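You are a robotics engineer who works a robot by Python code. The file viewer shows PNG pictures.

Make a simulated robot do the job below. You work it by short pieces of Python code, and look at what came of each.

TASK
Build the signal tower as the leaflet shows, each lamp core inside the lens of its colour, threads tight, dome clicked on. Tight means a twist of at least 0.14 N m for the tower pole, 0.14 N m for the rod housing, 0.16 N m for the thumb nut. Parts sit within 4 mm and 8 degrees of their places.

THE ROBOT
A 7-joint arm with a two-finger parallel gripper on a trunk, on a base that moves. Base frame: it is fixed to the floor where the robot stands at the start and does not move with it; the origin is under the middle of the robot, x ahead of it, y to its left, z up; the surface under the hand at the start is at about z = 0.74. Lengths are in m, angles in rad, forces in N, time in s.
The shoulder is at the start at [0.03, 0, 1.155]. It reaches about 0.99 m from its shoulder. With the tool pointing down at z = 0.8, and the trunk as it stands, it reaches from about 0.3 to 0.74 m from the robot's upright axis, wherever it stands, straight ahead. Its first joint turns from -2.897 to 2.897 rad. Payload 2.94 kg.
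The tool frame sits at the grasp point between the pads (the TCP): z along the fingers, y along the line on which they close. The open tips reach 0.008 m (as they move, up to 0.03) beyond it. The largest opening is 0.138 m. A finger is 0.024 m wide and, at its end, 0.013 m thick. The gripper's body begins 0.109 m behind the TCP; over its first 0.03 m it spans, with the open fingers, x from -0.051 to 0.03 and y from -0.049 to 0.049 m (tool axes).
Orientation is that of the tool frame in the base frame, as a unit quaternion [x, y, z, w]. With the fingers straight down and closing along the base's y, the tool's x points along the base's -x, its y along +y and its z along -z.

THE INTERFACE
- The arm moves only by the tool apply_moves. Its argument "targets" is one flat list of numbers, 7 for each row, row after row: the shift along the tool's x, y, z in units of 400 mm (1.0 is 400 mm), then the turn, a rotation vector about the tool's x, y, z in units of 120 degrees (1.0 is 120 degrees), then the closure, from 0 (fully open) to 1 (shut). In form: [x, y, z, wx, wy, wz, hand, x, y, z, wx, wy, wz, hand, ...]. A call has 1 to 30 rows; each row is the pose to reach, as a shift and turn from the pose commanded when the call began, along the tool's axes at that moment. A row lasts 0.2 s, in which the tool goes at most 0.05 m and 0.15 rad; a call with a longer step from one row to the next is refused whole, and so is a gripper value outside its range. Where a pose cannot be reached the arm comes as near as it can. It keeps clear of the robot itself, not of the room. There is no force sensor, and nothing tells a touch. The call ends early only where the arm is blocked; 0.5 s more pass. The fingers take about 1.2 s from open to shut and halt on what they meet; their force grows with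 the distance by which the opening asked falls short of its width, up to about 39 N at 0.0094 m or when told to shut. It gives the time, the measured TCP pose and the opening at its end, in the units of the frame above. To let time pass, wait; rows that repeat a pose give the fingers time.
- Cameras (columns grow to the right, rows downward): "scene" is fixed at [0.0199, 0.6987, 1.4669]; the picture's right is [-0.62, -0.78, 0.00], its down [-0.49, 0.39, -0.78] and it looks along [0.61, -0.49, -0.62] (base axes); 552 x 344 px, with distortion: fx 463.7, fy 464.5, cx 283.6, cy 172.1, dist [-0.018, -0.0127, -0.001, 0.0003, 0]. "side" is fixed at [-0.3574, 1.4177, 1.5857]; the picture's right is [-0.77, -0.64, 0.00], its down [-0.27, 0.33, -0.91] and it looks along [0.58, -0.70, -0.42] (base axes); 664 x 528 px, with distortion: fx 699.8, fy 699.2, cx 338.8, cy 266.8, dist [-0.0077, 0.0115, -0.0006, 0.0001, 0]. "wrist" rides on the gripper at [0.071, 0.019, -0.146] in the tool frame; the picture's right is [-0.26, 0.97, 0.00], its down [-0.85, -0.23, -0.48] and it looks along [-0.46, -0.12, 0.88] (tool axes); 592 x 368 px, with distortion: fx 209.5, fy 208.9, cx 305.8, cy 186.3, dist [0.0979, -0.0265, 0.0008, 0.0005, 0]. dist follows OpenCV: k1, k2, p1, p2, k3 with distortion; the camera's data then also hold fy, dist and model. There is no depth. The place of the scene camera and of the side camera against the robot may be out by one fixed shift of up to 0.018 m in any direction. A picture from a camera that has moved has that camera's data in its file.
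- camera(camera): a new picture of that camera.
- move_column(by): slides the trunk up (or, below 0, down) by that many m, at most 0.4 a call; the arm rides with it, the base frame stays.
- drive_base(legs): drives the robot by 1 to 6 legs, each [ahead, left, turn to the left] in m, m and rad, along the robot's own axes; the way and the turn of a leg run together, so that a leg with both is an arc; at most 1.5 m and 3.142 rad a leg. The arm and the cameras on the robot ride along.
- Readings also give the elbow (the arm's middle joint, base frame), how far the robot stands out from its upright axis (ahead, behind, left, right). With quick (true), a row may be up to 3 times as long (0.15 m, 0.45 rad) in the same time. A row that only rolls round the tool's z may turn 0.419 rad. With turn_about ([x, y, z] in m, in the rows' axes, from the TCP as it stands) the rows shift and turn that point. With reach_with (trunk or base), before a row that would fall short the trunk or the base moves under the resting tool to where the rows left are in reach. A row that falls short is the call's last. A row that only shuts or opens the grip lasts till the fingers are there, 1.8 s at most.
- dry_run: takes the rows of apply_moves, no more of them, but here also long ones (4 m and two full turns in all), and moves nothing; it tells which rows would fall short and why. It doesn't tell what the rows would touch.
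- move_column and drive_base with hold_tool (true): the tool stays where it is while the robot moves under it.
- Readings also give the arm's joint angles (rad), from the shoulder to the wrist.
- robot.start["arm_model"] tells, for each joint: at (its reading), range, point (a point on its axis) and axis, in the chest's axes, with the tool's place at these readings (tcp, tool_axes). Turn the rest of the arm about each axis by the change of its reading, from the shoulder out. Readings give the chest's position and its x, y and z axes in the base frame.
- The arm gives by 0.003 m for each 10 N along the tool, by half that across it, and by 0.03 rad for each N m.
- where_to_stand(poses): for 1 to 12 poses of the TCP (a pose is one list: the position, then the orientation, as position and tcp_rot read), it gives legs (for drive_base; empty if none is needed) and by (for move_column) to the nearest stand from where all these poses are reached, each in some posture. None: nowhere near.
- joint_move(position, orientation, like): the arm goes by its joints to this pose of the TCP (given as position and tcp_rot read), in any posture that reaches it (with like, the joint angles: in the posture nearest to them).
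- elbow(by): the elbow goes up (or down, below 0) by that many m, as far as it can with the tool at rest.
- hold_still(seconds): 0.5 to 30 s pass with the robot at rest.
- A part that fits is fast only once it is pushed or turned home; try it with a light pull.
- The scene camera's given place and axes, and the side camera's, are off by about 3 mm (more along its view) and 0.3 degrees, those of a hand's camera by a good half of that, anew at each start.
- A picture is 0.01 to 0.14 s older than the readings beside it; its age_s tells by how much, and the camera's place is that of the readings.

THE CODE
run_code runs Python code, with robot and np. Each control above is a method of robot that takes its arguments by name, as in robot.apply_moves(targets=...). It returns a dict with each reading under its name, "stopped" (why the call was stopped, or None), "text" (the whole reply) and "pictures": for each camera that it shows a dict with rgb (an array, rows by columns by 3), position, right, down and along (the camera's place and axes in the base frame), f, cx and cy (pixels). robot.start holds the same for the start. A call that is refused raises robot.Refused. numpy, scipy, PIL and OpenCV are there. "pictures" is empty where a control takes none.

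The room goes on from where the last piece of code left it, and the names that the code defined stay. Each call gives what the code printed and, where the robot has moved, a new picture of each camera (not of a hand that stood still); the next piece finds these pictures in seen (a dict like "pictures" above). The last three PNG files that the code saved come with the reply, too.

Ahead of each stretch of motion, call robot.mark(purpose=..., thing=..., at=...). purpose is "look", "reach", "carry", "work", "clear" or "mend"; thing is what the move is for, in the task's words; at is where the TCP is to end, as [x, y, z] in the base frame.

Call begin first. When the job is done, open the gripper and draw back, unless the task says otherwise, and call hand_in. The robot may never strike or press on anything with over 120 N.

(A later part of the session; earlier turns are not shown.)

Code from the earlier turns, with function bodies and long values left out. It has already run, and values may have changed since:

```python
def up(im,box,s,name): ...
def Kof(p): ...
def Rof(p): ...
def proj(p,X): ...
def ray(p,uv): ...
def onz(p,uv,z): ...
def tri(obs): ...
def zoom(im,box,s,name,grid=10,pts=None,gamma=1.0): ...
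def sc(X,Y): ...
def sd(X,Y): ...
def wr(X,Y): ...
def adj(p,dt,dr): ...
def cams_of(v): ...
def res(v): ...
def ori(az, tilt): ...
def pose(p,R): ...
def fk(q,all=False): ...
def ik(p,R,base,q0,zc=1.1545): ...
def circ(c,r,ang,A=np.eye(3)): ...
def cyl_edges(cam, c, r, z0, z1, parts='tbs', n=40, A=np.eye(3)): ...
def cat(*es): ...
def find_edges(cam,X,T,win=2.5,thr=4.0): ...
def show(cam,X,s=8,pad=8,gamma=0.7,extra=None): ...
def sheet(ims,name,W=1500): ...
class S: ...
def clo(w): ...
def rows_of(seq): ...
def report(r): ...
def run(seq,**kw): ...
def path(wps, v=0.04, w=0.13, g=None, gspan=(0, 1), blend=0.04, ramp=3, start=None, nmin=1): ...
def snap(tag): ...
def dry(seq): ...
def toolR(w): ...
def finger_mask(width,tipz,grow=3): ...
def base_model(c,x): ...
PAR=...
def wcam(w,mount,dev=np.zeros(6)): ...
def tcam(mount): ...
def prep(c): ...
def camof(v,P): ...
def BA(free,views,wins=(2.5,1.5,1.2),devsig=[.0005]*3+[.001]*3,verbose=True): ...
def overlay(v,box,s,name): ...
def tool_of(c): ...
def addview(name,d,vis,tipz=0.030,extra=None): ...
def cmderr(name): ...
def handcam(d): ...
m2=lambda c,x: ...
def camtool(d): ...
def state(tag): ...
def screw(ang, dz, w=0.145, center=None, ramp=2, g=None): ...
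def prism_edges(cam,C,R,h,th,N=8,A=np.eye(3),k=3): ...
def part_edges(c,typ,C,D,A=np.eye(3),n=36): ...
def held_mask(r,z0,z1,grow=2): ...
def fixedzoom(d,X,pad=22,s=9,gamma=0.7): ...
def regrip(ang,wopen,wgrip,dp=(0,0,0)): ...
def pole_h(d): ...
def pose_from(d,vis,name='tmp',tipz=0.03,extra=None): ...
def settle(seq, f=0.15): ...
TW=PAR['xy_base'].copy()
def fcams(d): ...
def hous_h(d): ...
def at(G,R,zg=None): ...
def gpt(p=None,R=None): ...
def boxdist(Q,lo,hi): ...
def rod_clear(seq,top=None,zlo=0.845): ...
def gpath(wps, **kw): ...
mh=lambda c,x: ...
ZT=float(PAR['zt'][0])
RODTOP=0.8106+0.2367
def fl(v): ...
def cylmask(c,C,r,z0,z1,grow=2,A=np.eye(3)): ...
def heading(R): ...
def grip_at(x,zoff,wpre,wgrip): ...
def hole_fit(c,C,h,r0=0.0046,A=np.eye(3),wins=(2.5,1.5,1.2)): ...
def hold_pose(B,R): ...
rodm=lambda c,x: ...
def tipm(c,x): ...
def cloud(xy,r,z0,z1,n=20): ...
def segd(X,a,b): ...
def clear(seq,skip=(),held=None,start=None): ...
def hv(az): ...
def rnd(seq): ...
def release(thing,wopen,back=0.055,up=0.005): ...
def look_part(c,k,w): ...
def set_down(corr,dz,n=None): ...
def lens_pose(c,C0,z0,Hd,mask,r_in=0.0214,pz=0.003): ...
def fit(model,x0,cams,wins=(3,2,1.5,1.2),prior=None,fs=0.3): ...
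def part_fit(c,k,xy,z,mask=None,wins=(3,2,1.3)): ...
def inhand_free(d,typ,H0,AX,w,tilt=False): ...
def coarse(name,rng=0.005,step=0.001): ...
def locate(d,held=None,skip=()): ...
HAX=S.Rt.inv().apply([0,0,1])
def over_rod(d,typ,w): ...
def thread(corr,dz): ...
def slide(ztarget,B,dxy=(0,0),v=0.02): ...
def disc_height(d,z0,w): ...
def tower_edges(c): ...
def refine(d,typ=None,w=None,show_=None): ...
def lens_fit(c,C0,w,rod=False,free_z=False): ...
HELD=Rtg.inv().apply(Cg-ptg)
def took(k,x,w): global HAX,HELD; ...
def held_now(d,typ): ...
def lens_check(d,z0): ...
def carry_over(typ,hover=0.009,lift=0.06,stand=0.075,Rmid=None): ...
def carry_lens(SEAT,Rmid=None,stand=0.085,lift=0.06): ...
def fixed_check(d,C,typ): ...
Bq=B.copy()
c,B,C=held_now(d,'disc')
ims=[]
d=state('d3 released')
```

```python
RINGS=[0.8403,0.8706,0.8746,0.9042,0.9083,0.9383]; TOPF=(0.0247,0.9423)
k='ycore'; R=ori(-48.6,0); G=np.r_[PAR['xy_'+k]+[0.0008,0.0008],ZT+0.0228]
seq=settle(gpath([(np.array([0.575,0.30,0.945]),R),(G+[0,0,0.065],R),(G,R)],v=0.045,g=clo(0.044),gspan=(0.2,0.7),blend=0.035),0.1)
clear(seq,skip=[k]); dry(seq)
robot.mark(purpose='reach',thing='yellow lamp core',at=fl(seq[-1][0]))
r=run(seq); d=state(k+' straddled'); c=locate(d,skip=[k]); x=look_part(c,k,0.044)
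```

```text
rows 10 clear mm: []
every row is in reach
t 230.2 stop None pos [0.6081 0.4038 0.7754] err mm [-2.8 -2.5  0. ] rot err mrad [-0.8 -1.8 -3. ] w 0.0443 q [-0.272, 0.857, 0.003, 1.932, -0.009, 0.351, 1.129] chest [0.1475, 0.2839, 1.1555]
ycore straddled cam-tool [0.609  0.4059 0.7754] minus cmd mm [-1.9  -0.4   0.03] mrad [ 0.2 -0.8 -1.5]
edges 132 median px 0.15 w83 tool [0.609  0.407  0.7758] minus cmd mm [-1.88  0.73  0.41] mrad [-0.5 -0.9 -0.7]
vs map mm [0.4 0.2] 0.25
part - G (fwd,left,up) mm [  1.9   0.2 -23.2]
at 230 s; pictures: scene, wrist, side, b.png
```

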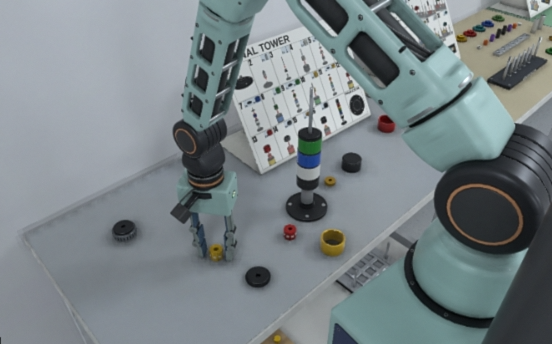

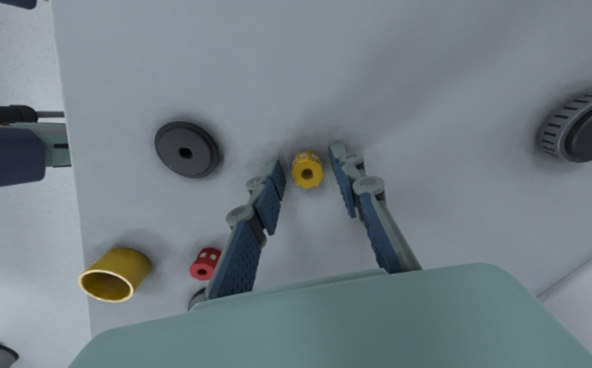

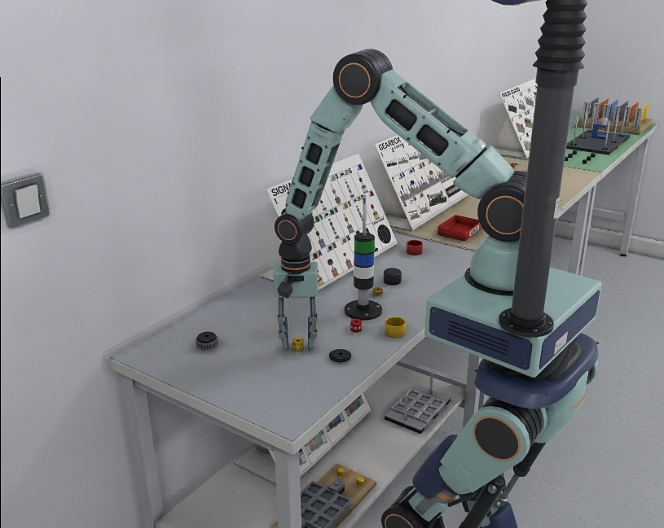

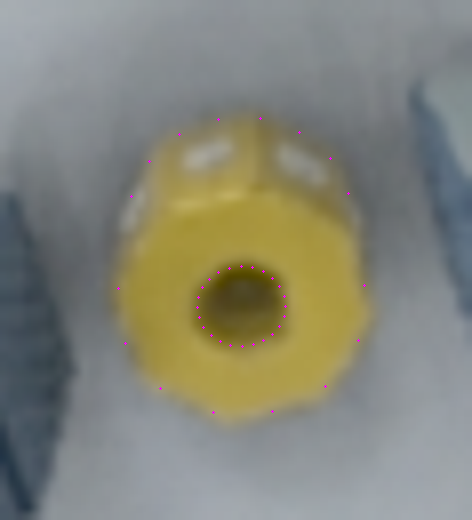

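```python
r=run([(S.p,S.R,clo(0.021))]); d=took(k,x,0.026)
RT=ori(-48.6,0); off=np.array([0.0008,0.0013,0]); seq=carry_over('core'); dry(seq)
```

```text
t 231.0 stop None pos [0.6081 0.4038 0.7754] err mm [-2.8 -2.5  0. ] rot err mrad [-0.8 -1.8 -3. ] w 0.0259 q [-0.272, 0.857, 0.003, 1.932, -0.009, 0.351, 1.129] chest [0.1475, 0.2839, 1.1555]
ycore gripped cam-tool [0.609  0.4059 0.7754] minus cmd mm [-1.91 -0.39  0.02] mrad [ 0.3 -0.8 -1.6]
edges 131 median px 0.15 w84 tool [0.609  0.407  0.7758] minus cmd mm [-1.91  0.7   0.38] mrad [-0.5 -0.9 -0.7]
part - G (fwd,left,up) mm [  2.    0.1 -23.2] r 0.0052 0.1
rows 14 clear mm: [('rod', 'held', np.float64(9.0), 14.0), ('rod', 'fing', np.float64(18.0), 14.0)]
every row is in reach
at 231 s; pictures: scene, wrist, side, b.png
```

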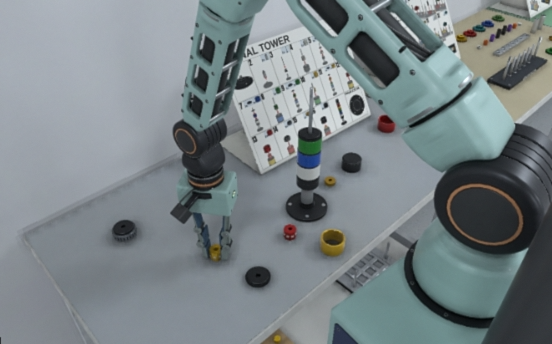

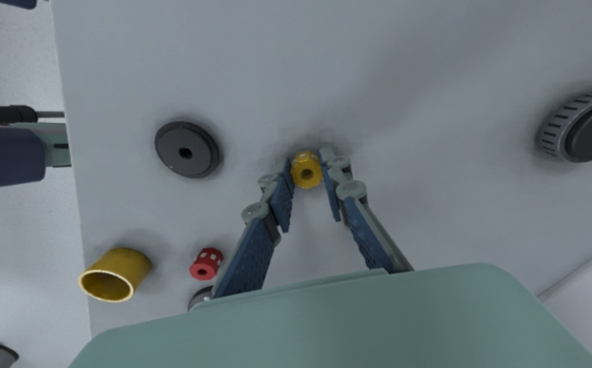

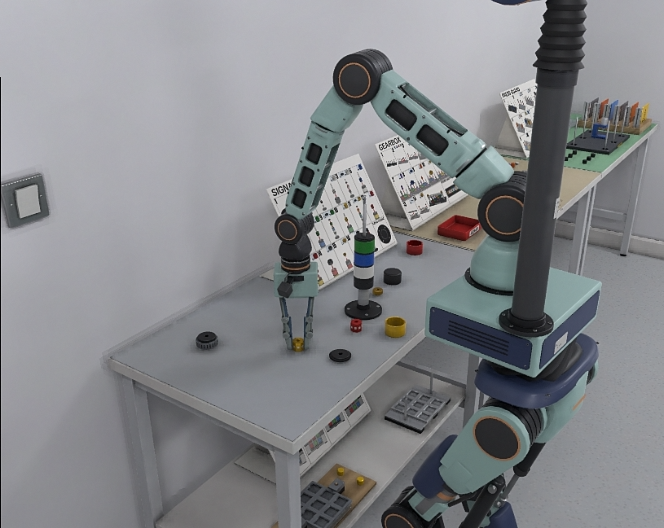

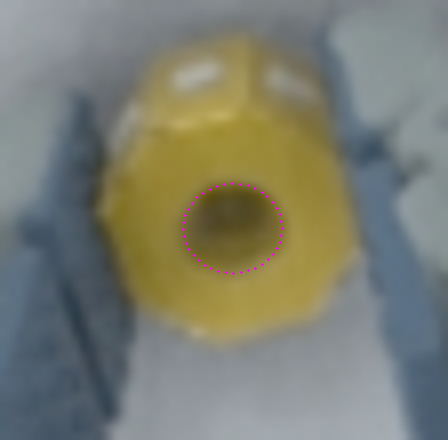

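```python
robot.mark(purpose='carry',thing='yellow lamp core',at=fl(hold_pose([*TW,0.9447],RT)))
r=run(seq); d=state('ycore over rod'); c,B,C,xr=over_rod(d,'core',0.026); sheet(fixedzoom(d,[*TW,RODTOP+0.005],24,9),'c.png')
```

```text
t 234.3 stop None pos [0.6059 0.1642 1.0941] err mm [-0.2 -3.5 -0.4] rot err mrad [-0.8 -1.8 -3. ] w 0.0259 q [0.197, 0.239, -0.087, 1.808, 0.023, 1.093, 0.555] chest [0.1477, 0.2839, 1.1556]
ycore over rod cam-tool [0.6084 0.1655 1.0937] minus cmd mm [ 2.3  -2.15 -0.8 ] mrad [-2.3 -0.7 -0.7]
edges 211 median px 0.2 w85 tool [0.6068 0.1658 1.0941] minus cmd mm [ 0.66 -1.83 -0.42] mrad [-2.4  0.5 -1.5]
refined: n 342 med 0.25 w85 tool [0.6064 0.1657 1.0944] minus cmd mm [ 0.28 -1.98 -0.06] mrad [-1.8 -0.3 -2.1]
bottom by grasp [   1.1   -0.8 1056.2] tilt mrad [0.6 1.3]
by picture [   1.2   -0.7 1056.2] 0.0051 0.11
rod [0.16 0.15] 0.19 28 free in-hand (array([ -1.95,   0.92,   8.2 , -78.16]), 0.12)
at 234 s; pictures: scene, wrist, side, b.png, a.png, c.png
```

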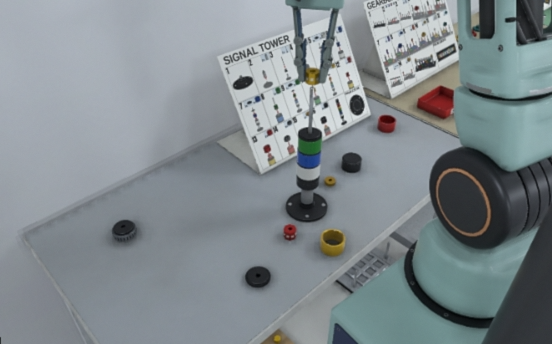

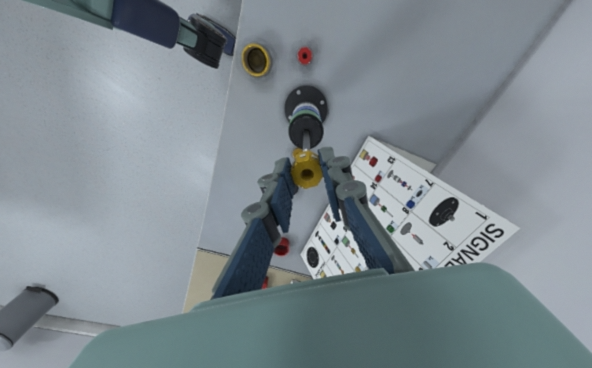

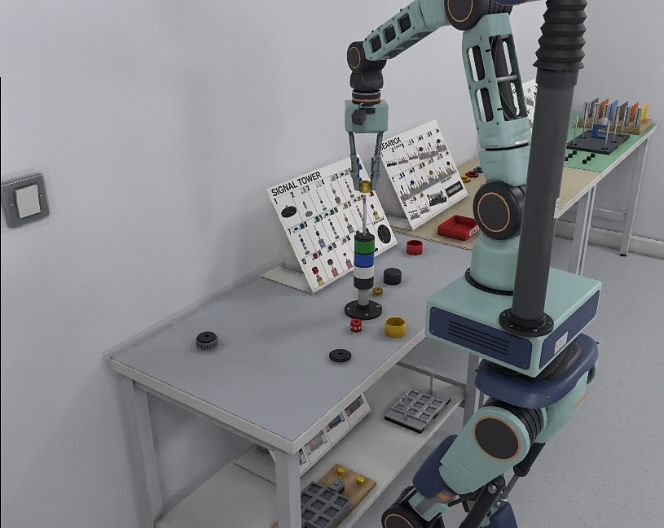

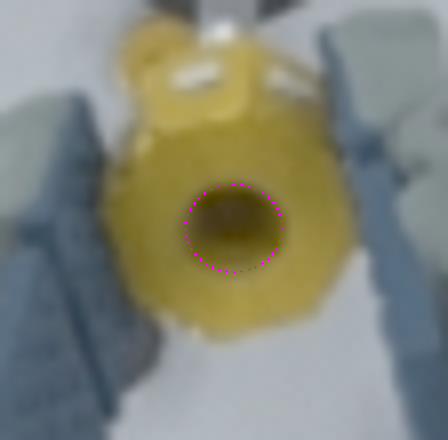

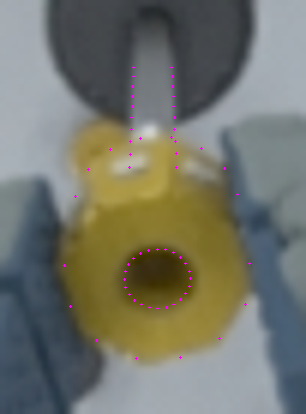

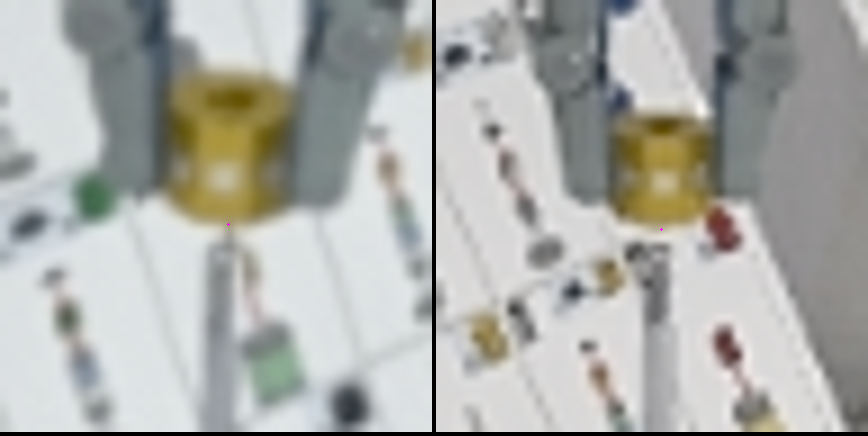

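```python
r=thread([-0.0010,0.0008],-0.016); d=state('ycore on rod'); c,B,C,xr=over_rod(d,'core',0.026); sheet(fixedzoom(d,[*TW,RODTOP],24,9),'c.png')
```

```text
t 235.4 stop None pos [0.6046 0.1657 1.079 ] err mm [-0.5 -2.8  0.5] rot err mrad [-0.8 -1.8 -3. ] w 0.0259 q [0.194, 0.25, -0.086, 1.841, 0.023, 1.049, 0.56] chest [0.1476, 0.2837, 1.1556]
ycore on rod cam-tool [0.6054 0.1682 1.0782] minus cmd mm [ 0.31 -0.25 -0.26] mrad [-0.2 -0.1 -1. ]
edges 212 median px 0.19 w86 tool [0.6051 0.167  1.0795] minus cmd mm [-0.02 -1.46  0.99] mrad [-1.4  0.1 -1.5]
refined: n 319 med 0.22 w86 tool [0.6052 0.1669 1.0797] minus cmd mm [ 0.1  -1.55  1.19] mrad [-1.1  0.6 -1.7]
bottom by grasp [  -0.1    0.5 1041.5] tilt mrad [1.5 0.6]
by picture [   0.     0.5 1041.5] 0.0051 0.12
rod [0.22 0.2 ] 0.09 8 free in-hand (array([ -1.82,   0.65,   5.46, -33.98]), 0.19)
at 235 s; pictures: scene, wrist, side, b.png, a.png, c.png
```

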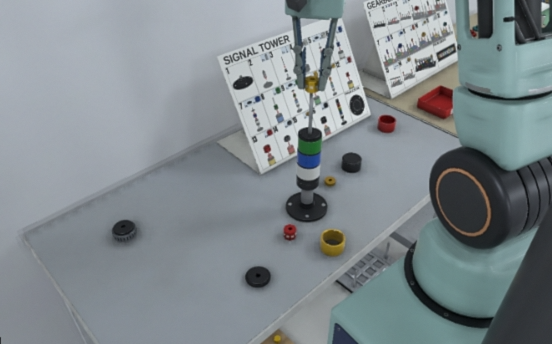

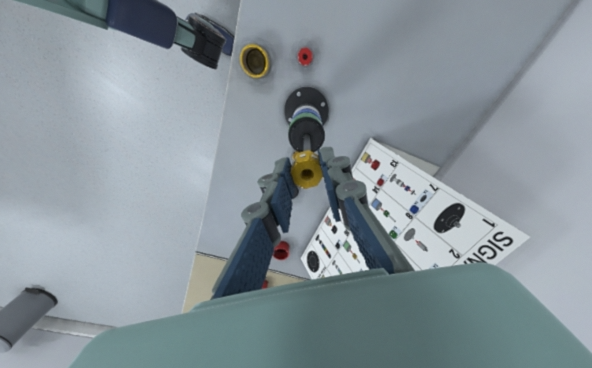

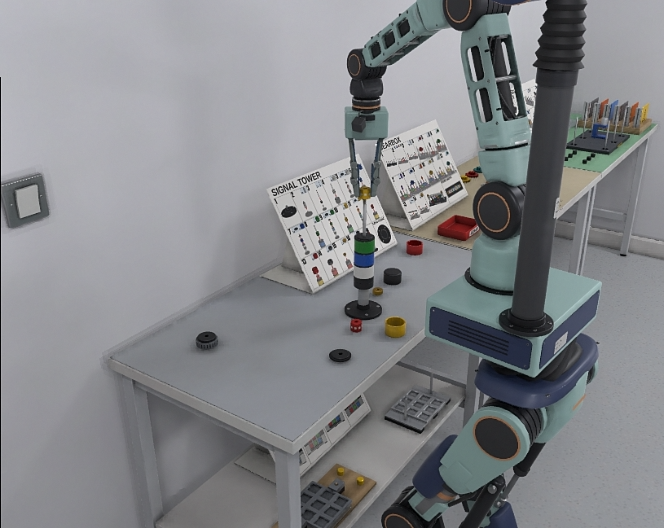

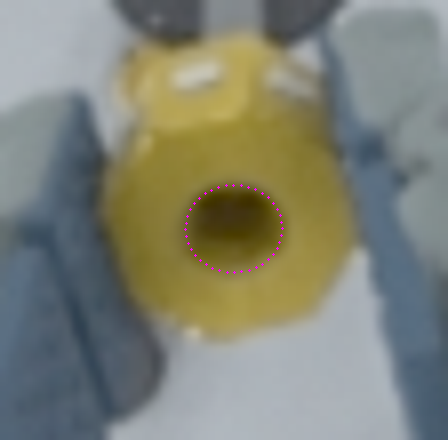

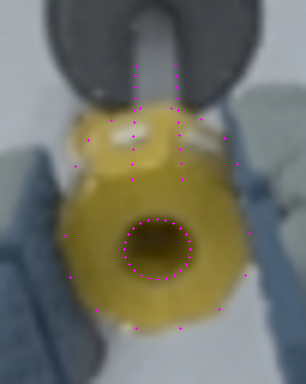

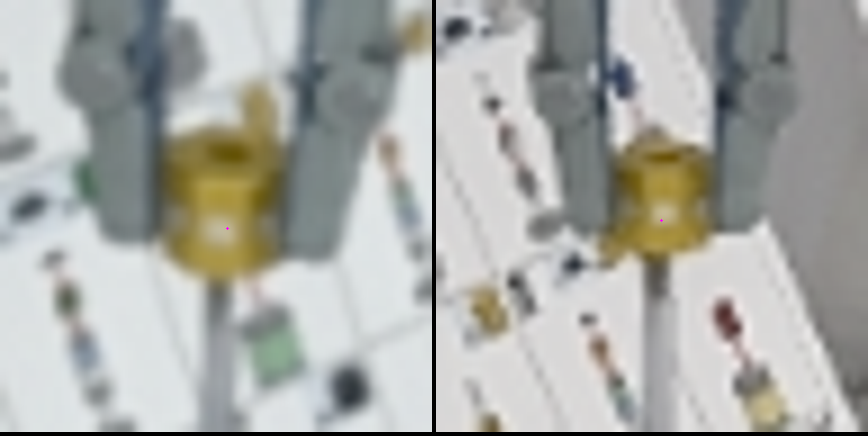

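```python
r=slide(0.9447+0.0003,B); d=state('ycore down'); c,B,C=held_now(d,'core'); sheet(fixedzoom(d,[*TW,0.95],24,12),'c.png')
```

```text
t 237.4 stop None pos [0.6056 0.1658 0.9826] err mm [ 0.5 -2.7  0.6] rot err mrad [-0.8 -1.8 -3. ] w 0.0259 q [0.199, 0.389, -0.084, 1.957, 0.042, 0.794, 0.543] chest [0.1477, 0.2837, 1.1556]
ycore down cam-tool [0.6055 0.1659 0.9826] minus cmd mm [ 0.33 -2.56  0.63] mrad [-2.7 -1.  -2.6]
edges 214 median px 0.13 w87 tool [0.6052 0.1671 0.983 ] minus cmd mm [ 0.09 -1.41  1.06] mrad [-2.  -1.1 -2.1]
refined: n 333 med 0.19 w87 tool [0.6054 0.1661 0.9833] minus cmd mm [ 0.23 -2.39  1.35] mrad [ 2.  -0.6 -2.7]
bottom by grasp [  0.   -0.2 945.2] tilt mrad [ 0.3 -2.5]
by picture [ -0.6   0.7 945.2] 0.0045 0.33
at 237 s; pictures: scene, wrist, side, b.png, c.png
```

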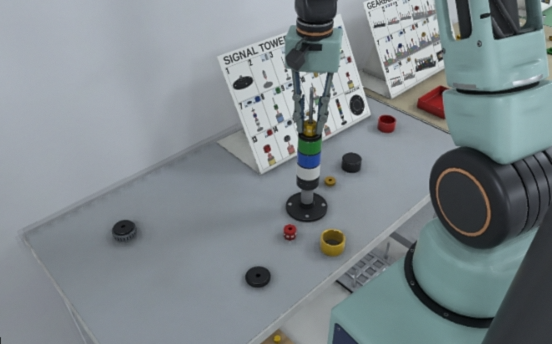

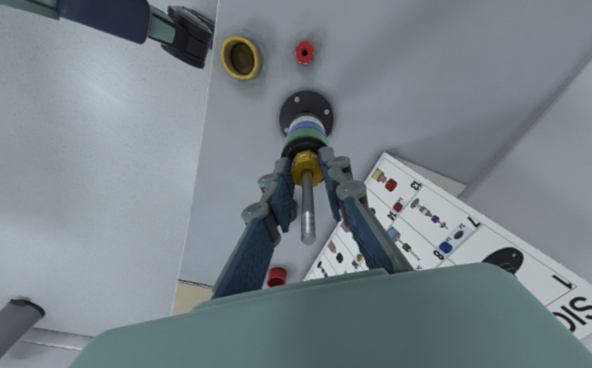

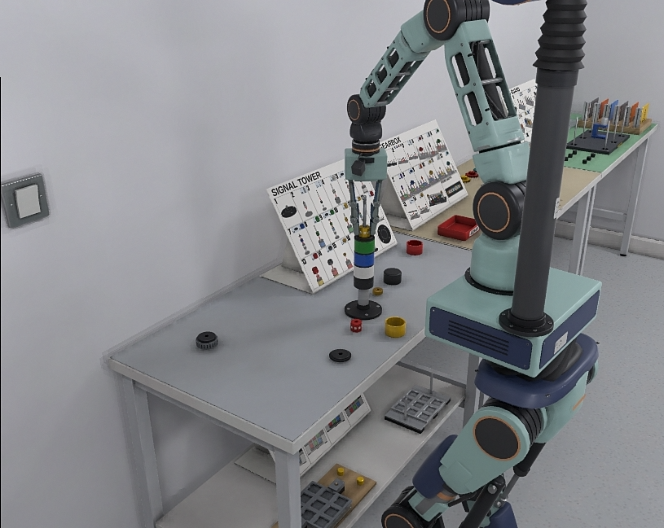

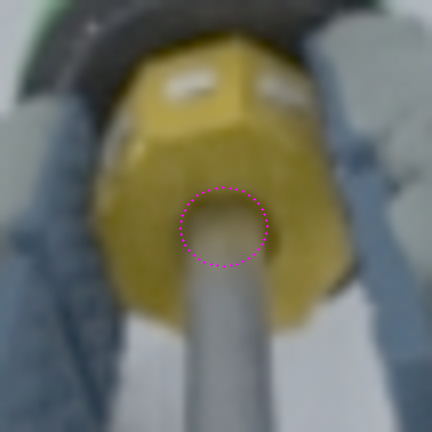

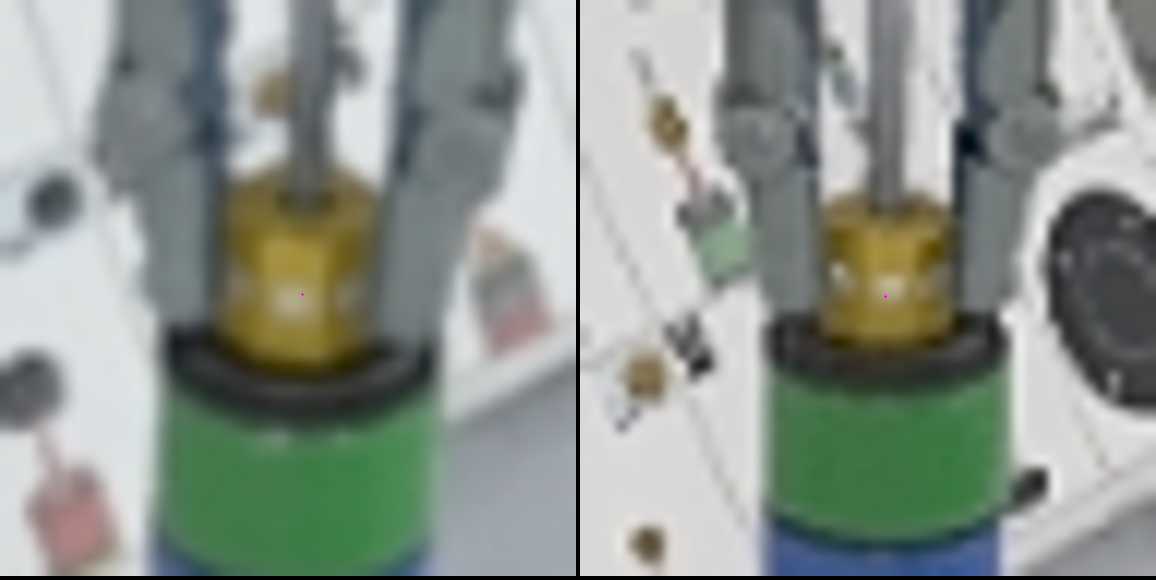

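```python
S.core=1; k='ylens'; R=S.R; G=np.r_[PAR['xy_'+k]+[0.0012,0.0005],ZT+0.0277]
st=(S.p,S.R,clo(0.045)); f=heading(S.R)[0]
g0=gpt(S.p,S.R)
seq=[st]+settle(gpath([(g0-0.055*f+[0,0,0.004],R),(np.array([0.50,0.215,0.90]),R),(G+[0,0,0.065],R),(G,R)],start=st,v=0.04,g=clo(0.07),gspan=(0.1,0.6),blend=0.025),0.1)
clear(seq,skip=[k]); dry(seq)
for s in seq: print(np.round(s[0],3),round(s[2],2))
```

```text
rows 12 clear mm: [('tower', 'fing', np.float64(0.0), 0.0), ('rod', 'fing', np.float64(3.1), 0.0), ('parts', 'fing', np.float64(24.9), 12.0), ('rod', 'body', np.float64(30.4), 4.7)]
every row is in reach
[0.605 0.168 0.982] 0.67
[0.597 0.177 0.983] 0.67
[0.581 0.195 0.984] 0.64
[0.554 0.211 0.971] 0.6
[0.529 0.213 0.945] 0.57
[0.506 0.214 0.918] 0.53
[0.493 0.21  0.886] 0.49
[0.485 0.205 0.851] 0.49
[0.482 0.203 0.816] 0.49
[0.482 0.203 0.792] 0.49
[0.482 0.203 0.781] 0.49
[0.482 0.203 0.78 ] 0.49
at 237 s; pictures: scene, wrist, side
```

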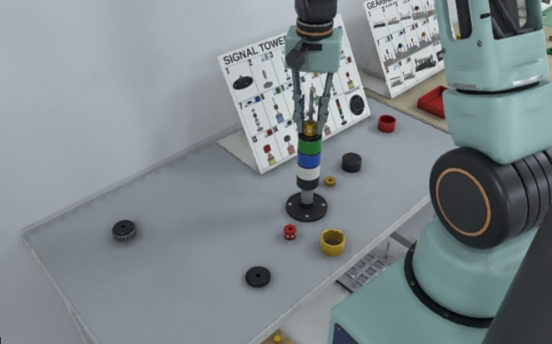

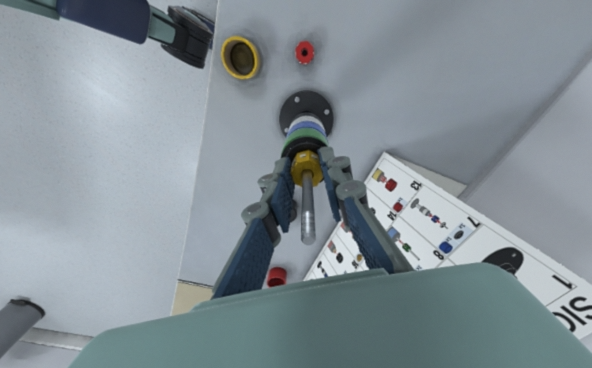

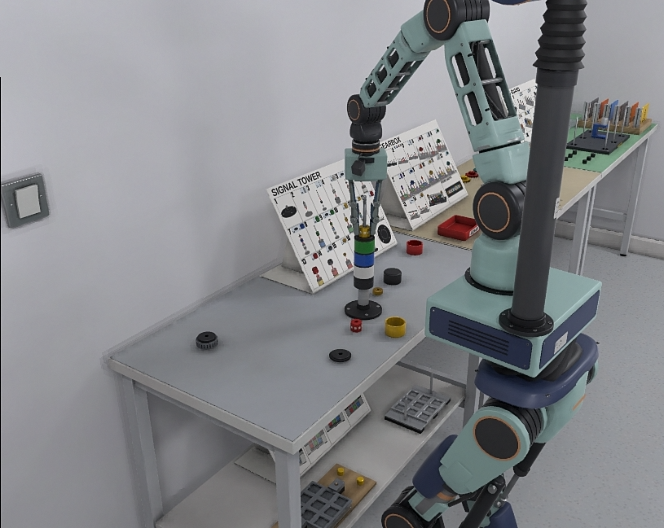

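```python
robot.mark(purpose='clear',thing='yellow lamp core',at=fl(seq[0][0])); r=run(seq[:1])
robot.mark(purpose='reach',thing='yellow lens',at=fl(seq[-1][0])); r=run(seq[1:])
d=state(k+' straddled'); c=locate(d,skip=[k]); x=look_part(c,k,0.07)
```

```text
t 238.2 stop None pos [0.6025 0.1662 0.981 ] err mm [-2.6 -2.3 -1. ] rot err mrad [-0.8 -1.8 -3. ] w 0.0451 q [0.197, 0.387, -0.082, 1.96, 0.042, 0.792, 0.543] chest [0.1475, 0.2839, 1.1556]
t 240.7 stop None pos [0.4815 0.1998 0.7797] err mm [-0.8 -3.3 -0.6] rot err mrad [ 0.   0.  -1.2] w 0.0702 q [0.262, 0.731, -0.007, 2.368, 0.098, 0.042, 0.478] chest [0.1474, 0.2839, 1.1556]
ylens straddled cam-tool [0.4811 0.2021 0.7802] minus cmd mm [-1.18 -1.06 -0.07] mrad [0.2 2.1 1.7]
edges 20 median px 0.19 w88 tool [0.4808 0.2013 0.78  ] minus cmd mm [-1.49 -1.79 -0.32] mrad [0.  2.3 1.5]
vs map mm [0.  0.2] 0.27
part - G (fwd,left,up) mm [ -0.9   1.3 -27.4]
at 241 s; pictures: scene, wrist, side, b.png
```

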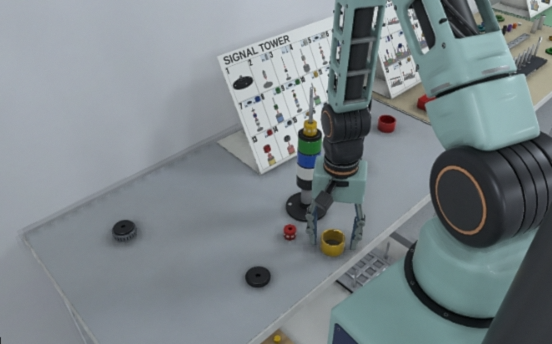

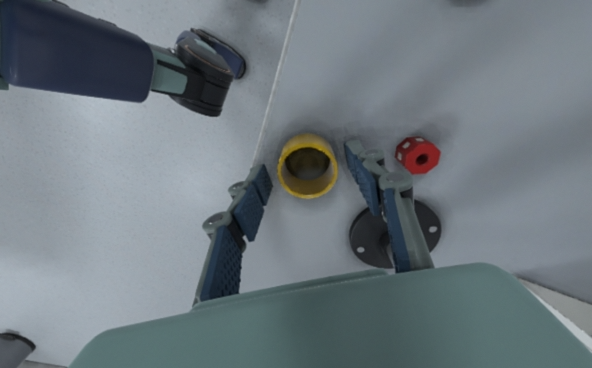

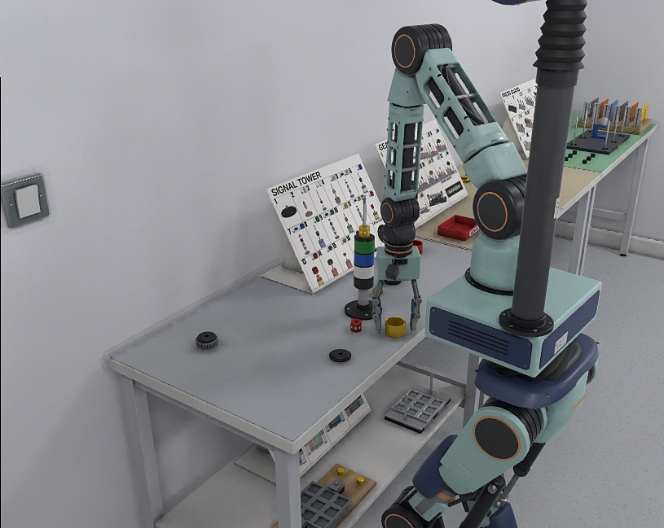

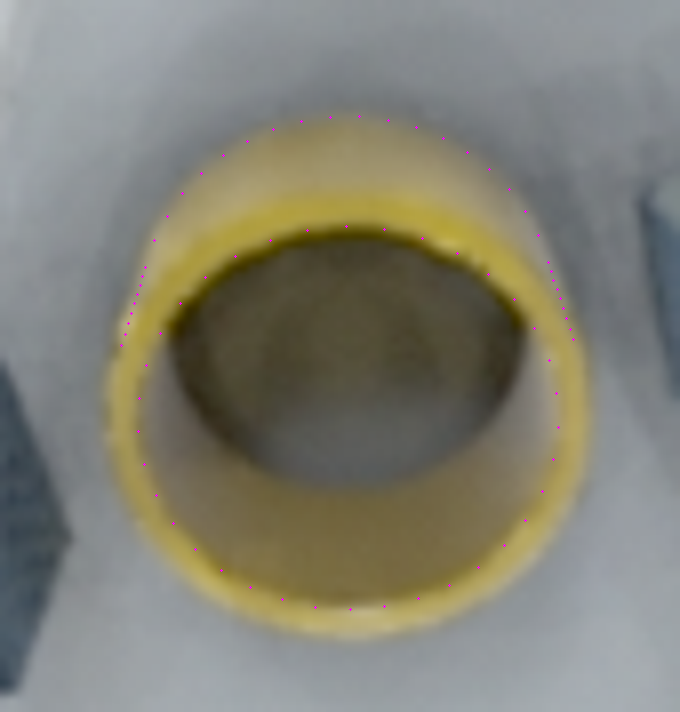

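```python
r=run([(S.p,S.R,clo(0.0455))]); d=took(k,x,0.049)
RT=ori(-48.6,0); off=np.array([0.0005,0.0015,0]); seq=carry_lens(0.9423,stand=0.09); dry(seq)
for s in seq: print(np.round(s[0],3))
```

```text
t 241.5 stop None pos [0.4819 0.1998 0.7795] err mm [-0.4 -3.3 -0.8] rot err mrad [ 0.   0.  -1.2] w 0.0501 q [0.262, 0.731, -0.007, 2.368, 0.098, 0.042, 0.478] chest [0.1475, 0.2839, 1.1556]
ylens gripped cam-tool [0.4815 0.202  0.78  ] minus cmd mm [-0.75 -1.17 -0.26] mrad [0.2 2.  1.7]
edges 39 median px 0.26 w89 tool [0.4808 0.2014 0.7799] minus cmd mm [-1.44 -1.72 -0.35] mrad [0.1 2.3 1.6]
part - G (fwd,left,up) mm [ -0.7  -0.2 -27.4] r 0 0.37
rows 12 clear mm: [('rod', 'held', np.float64(16.0), 12.0), ('tower', 'body', np.float64(29.8), 2.3), ('rod', 'fing', np.float64(31.5), 10.7), ('parts', 'fing', np.float64(32.8), 0.0)]
rows 7 clear mm: [('rod', 'fing', np.float64(5.1), 7.0), ('tower', 'fing', np.float64(7.3), 5.3)]
every row is in reach
[0.484 0.203 0.794]
[0.487 0.202 0.821]
[0.492 0.2   0.862]
[0.497 0.199 0.903]
[0.502 0.197 0.944]
[0.507 0.196 0.986]
[0.511 0.194 1.027]
[0.516 0.193 1.068]
[0.53  0.189 1.105]
[0.568 0.178 1.109]
[0.595 0.17  1.107]
[0.608 0.166 1.106]
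[0.608 0.166 1.096]
[0.608 0.166 1.077]
[0.608 0.166 1.049]
[0.608 0.166 1.02 ]
[0.608 0.166 1.001]
[0.608 0.166 0.993]
[0.608 0.166 0.992]
at 242 s; pictures: scene, wrist, side, b.png
```

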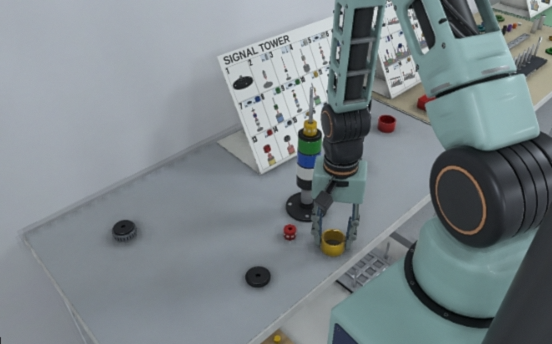

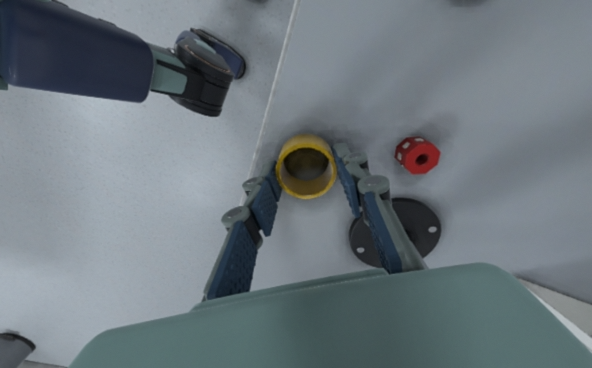

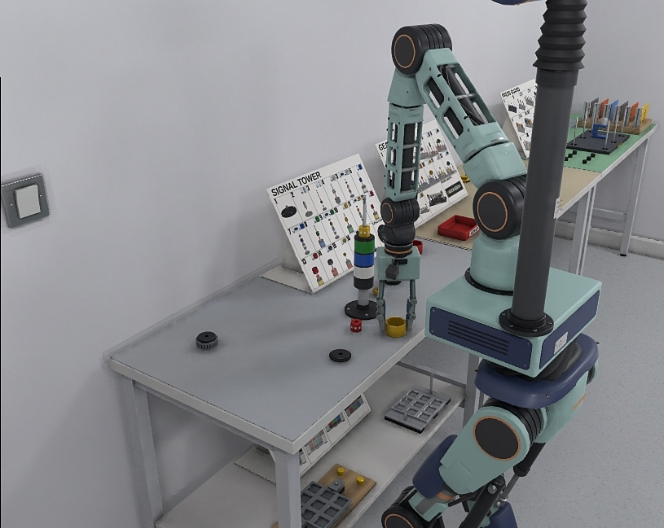

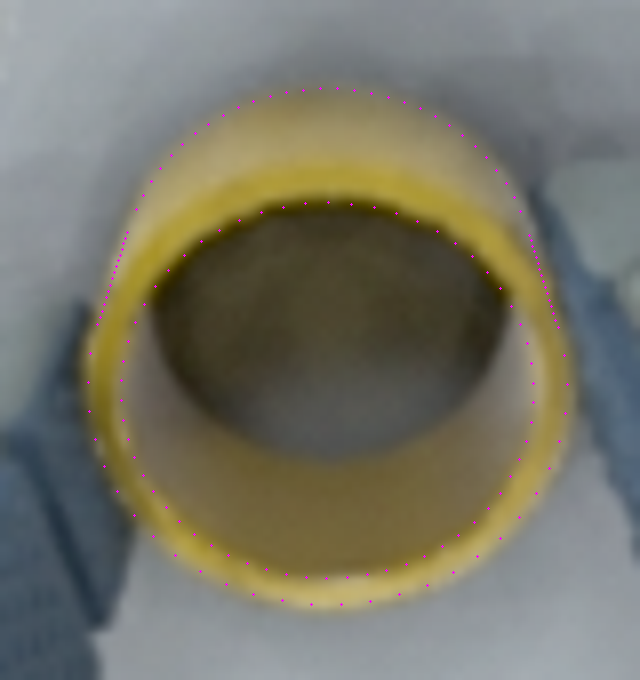

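```python
robot.mark(purpose='carry',thing='yellow lens',at=fl(hold_pose([*TW,0.9423],RT)))
r=run(seq); d=state('ylens hover'); c,B,C=held_now(d,'lens'); fixed_check(d,C,'lens'); print(inhand_free(d,'lens',HELD,HAX,0.05,True)); sheet(fixedzoom(d,[*TW,0.95],24,12),'c.png')
```

```text
t 245.5 stop None pos [0.6058 0.1646 0.9916] err mm [-2.  -1.4 -0.1] rot err mrad [ 0.   0.  -1.2] w 0.0501 q [0.209, 0.38, -0.073, 1.937, 0.037, 0.824, 0.543] chest [0.1475, 0.2839, 1.1556]
ylens hover cam-tool [0.6062 0.1649 0.9922] minus cmd mm [-1.6  -1.11  0.58] mrad [0.6 0.8 0.7]
edges 180 median px 0.13 w90 tool [0.6066 0.1652 0.9925] minus cmd mm [-1.19 -0.76  0.83] mrad [1.  0.8 2.1]
refined: n 263 med 0.18 w90 tool [0.6068 0.1646 0.9934] minus cmd mm [-0.97 -1.38  1.78] mrad [3.6 1.9 2.6]
bottom by grasp [ -0.6   0.3 951.1] tilt mrad [-0.3 -3.5]
by picture [ -0.5   0.7 951.1] 0 0.15
fixed: right,up [ 0.4 -0.8] 0.17
fixed: right,up [-0.6 -0.7] 0.13
(array([-0.49,  0.22,  0.48,  3.92]), 0.15)
at 246 s; pictures: scene, wrist, side, b.png, c.png
```

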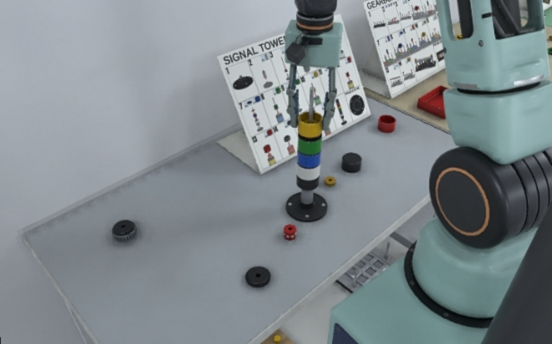

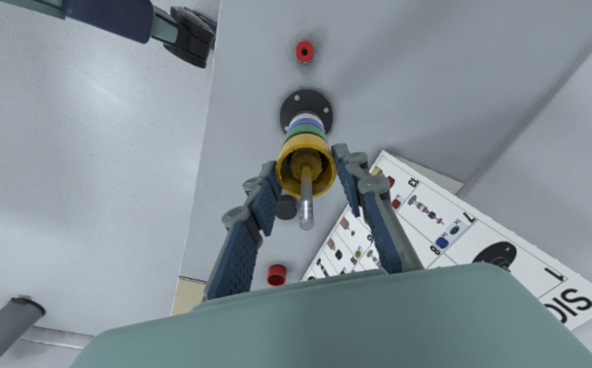

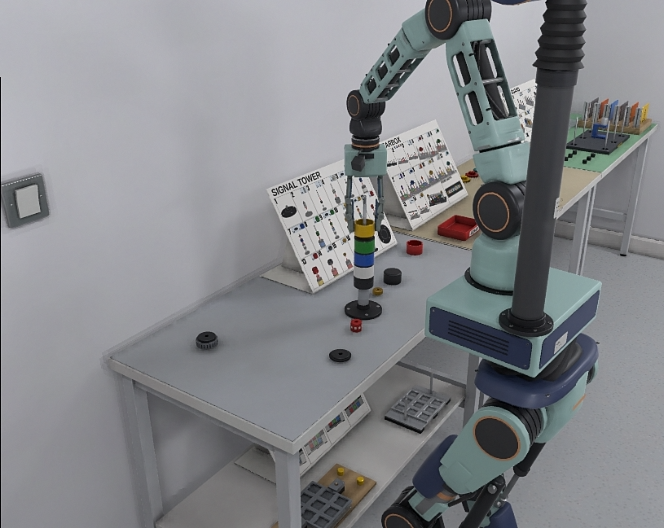

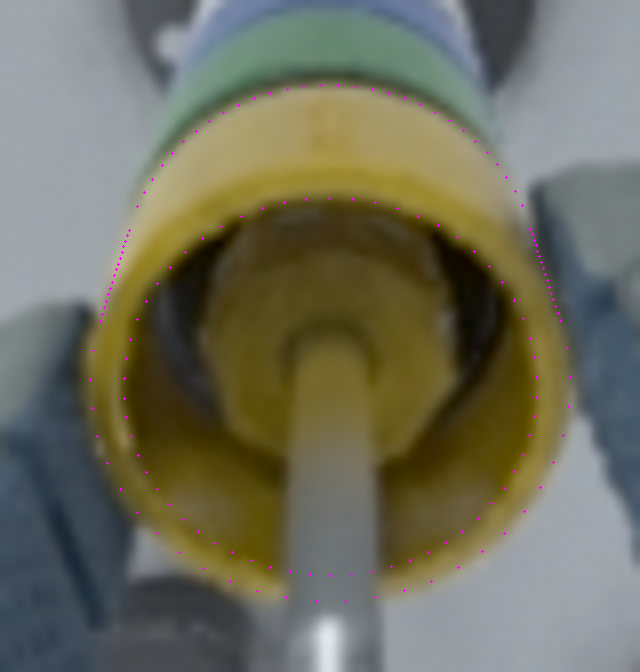

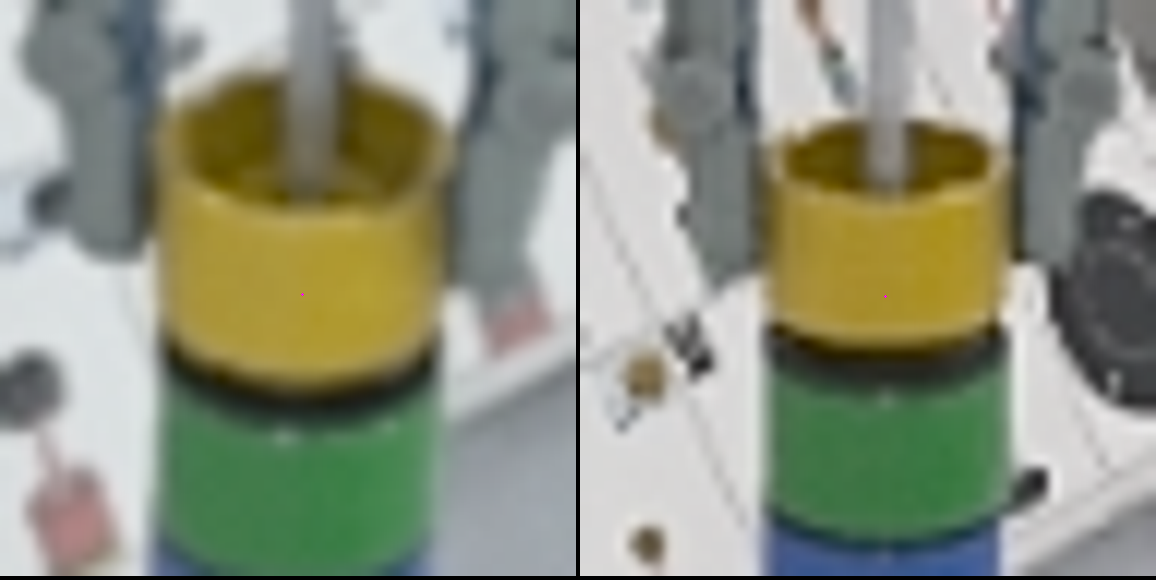

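```python
r=set_down([0.0004,-0.0005],-0.0077); d=state('ylens down'); c,B,C=held_now(d,'lens'); fixed_check(d,C,'lens'); print(inhand_free(d,'lens',HELD,HAX,0.05,True)); sheet(fixedzoom(d,[*TW,0.95],24,12),'c.png')
```

```text
t 246.8 stop None pos [0.6074 0.1634 0.9837] err mm [-0.8 -2.1 -0.3] rot err mrad [-2.6 -1.  -1.2] w 0.0501 q [0.209, 0.396, -0.073, 1.939, 0.037, 0.808, 0.541] chest [0.1475, 0.2839, 1.1556]
ylens down cam-tool [0.6076 0.1645 0.9845] minus cmd mm [-0.59 -0.97  0.5 ] mrad [1.4 1.7 1.3]
edges 171 median px 0.14 w91 tool [0.6082 0.1647 0.9853] minus cmd mm [-0.   -0.76  1.36] mrad [0.4 1.1 2.3]
refined: n 256 med 0.15 w91 tool [0.6081 0.1641 0.9862] minus cmd mm [-0.09 -1.4   2.2 ] mrad [3.1 0.9 2.8]
bottom by grasp [  0.8  -0.3 943.8] tilt mrad [-1.3 -3. ]
by picture [  0.8   0.1 943.8] 0 0.16
fixed: right,up [ 0.4 -0.3] 0.23
fixed: right,up [-1.4 -0.3] 0.19
(array([-0.7 ,  0.31,  1.48,  2.07]), 0.14)
at 247 s; pictures: scene, wrist, side, b.png, c.png
```

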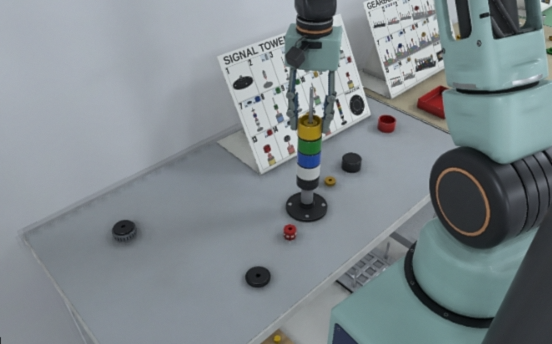

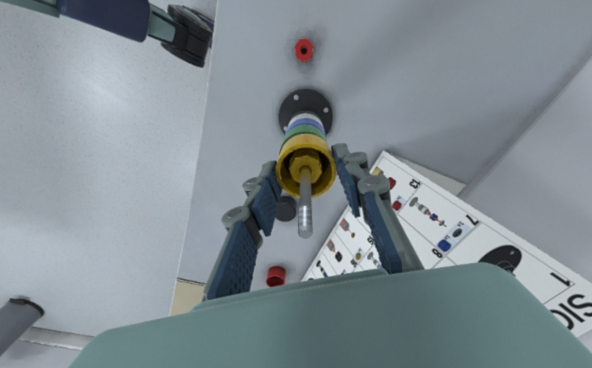

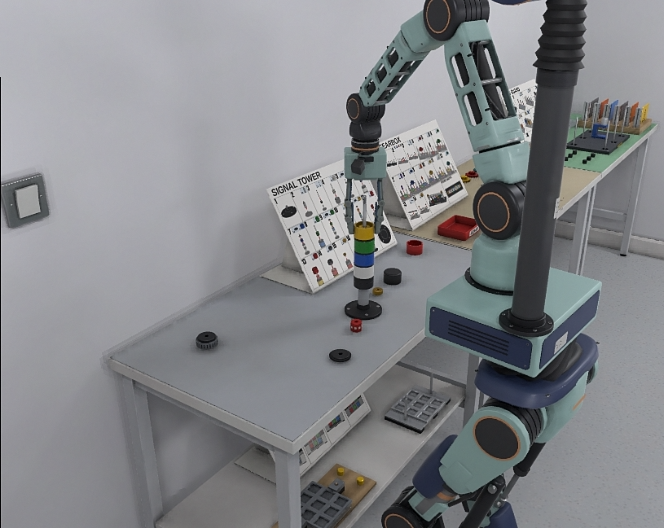

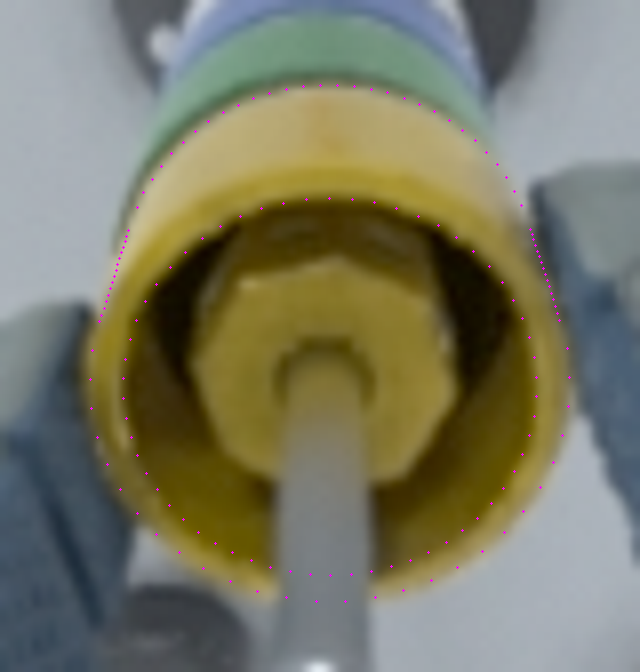

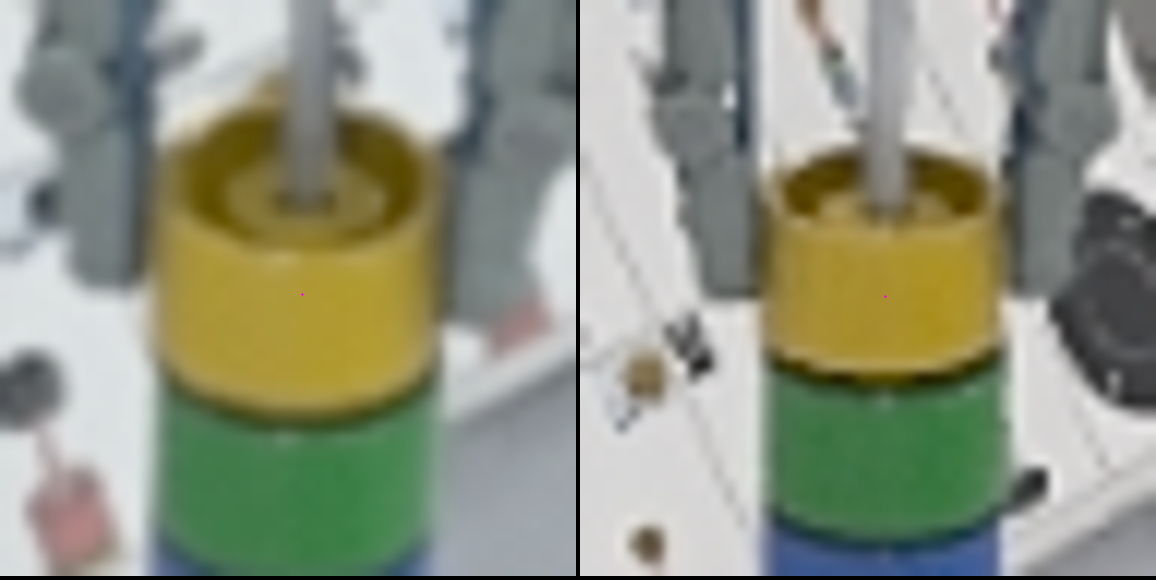

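```python
r=release('yellow lens',0.066,back=0.065,up=0.012); d=state('ylens released'); S.top=0.9723; S.core=0; RINGS=[0.8403,0.8706,0.8746,0.9042,0.9083,0.9383,0.9423]; TOPF=(0.0247,0.9723); lens_check(d,0.9423)
```

```text
t 248.6 stop None pos [0.5647 0.212  0.9951] err mm [-0.5 -2.2 -0.9] rot err mrad [-3.5 -2.8 -1.2] w 0.0663 q [0.129, 0.257, -0.059, 2.11, 0.019, 0.773, 0.644] chest [0.1475, 0.2839, 1.1556]
ylens released cam-tool [0.5669 0.2125 0.9965] minus cmd mm [ 1.72 -1.75  0.55] mrad [-2.5 -4.   2.6]
edges 175 median px 0.17 w92 tool [0.5659 0.2129 0.9968] minus cmd mm [ 0.67 -1.3   0.89] mrad [-2.8 -3.6  2. ]
refined: n 339 med 0.21 w92 tool [0.566  0.2124 0.998 ] minus cmd mm [ 0.74 -1.81  2.05] mrad [-0.4 -2.4  1.5]
lens dx dy dz mm, tilt mrad [ 0.6 -0.   0.2 -8.1  2.4] 0.31
at 249 s; pictures: scene, wrist, side, a.png
```

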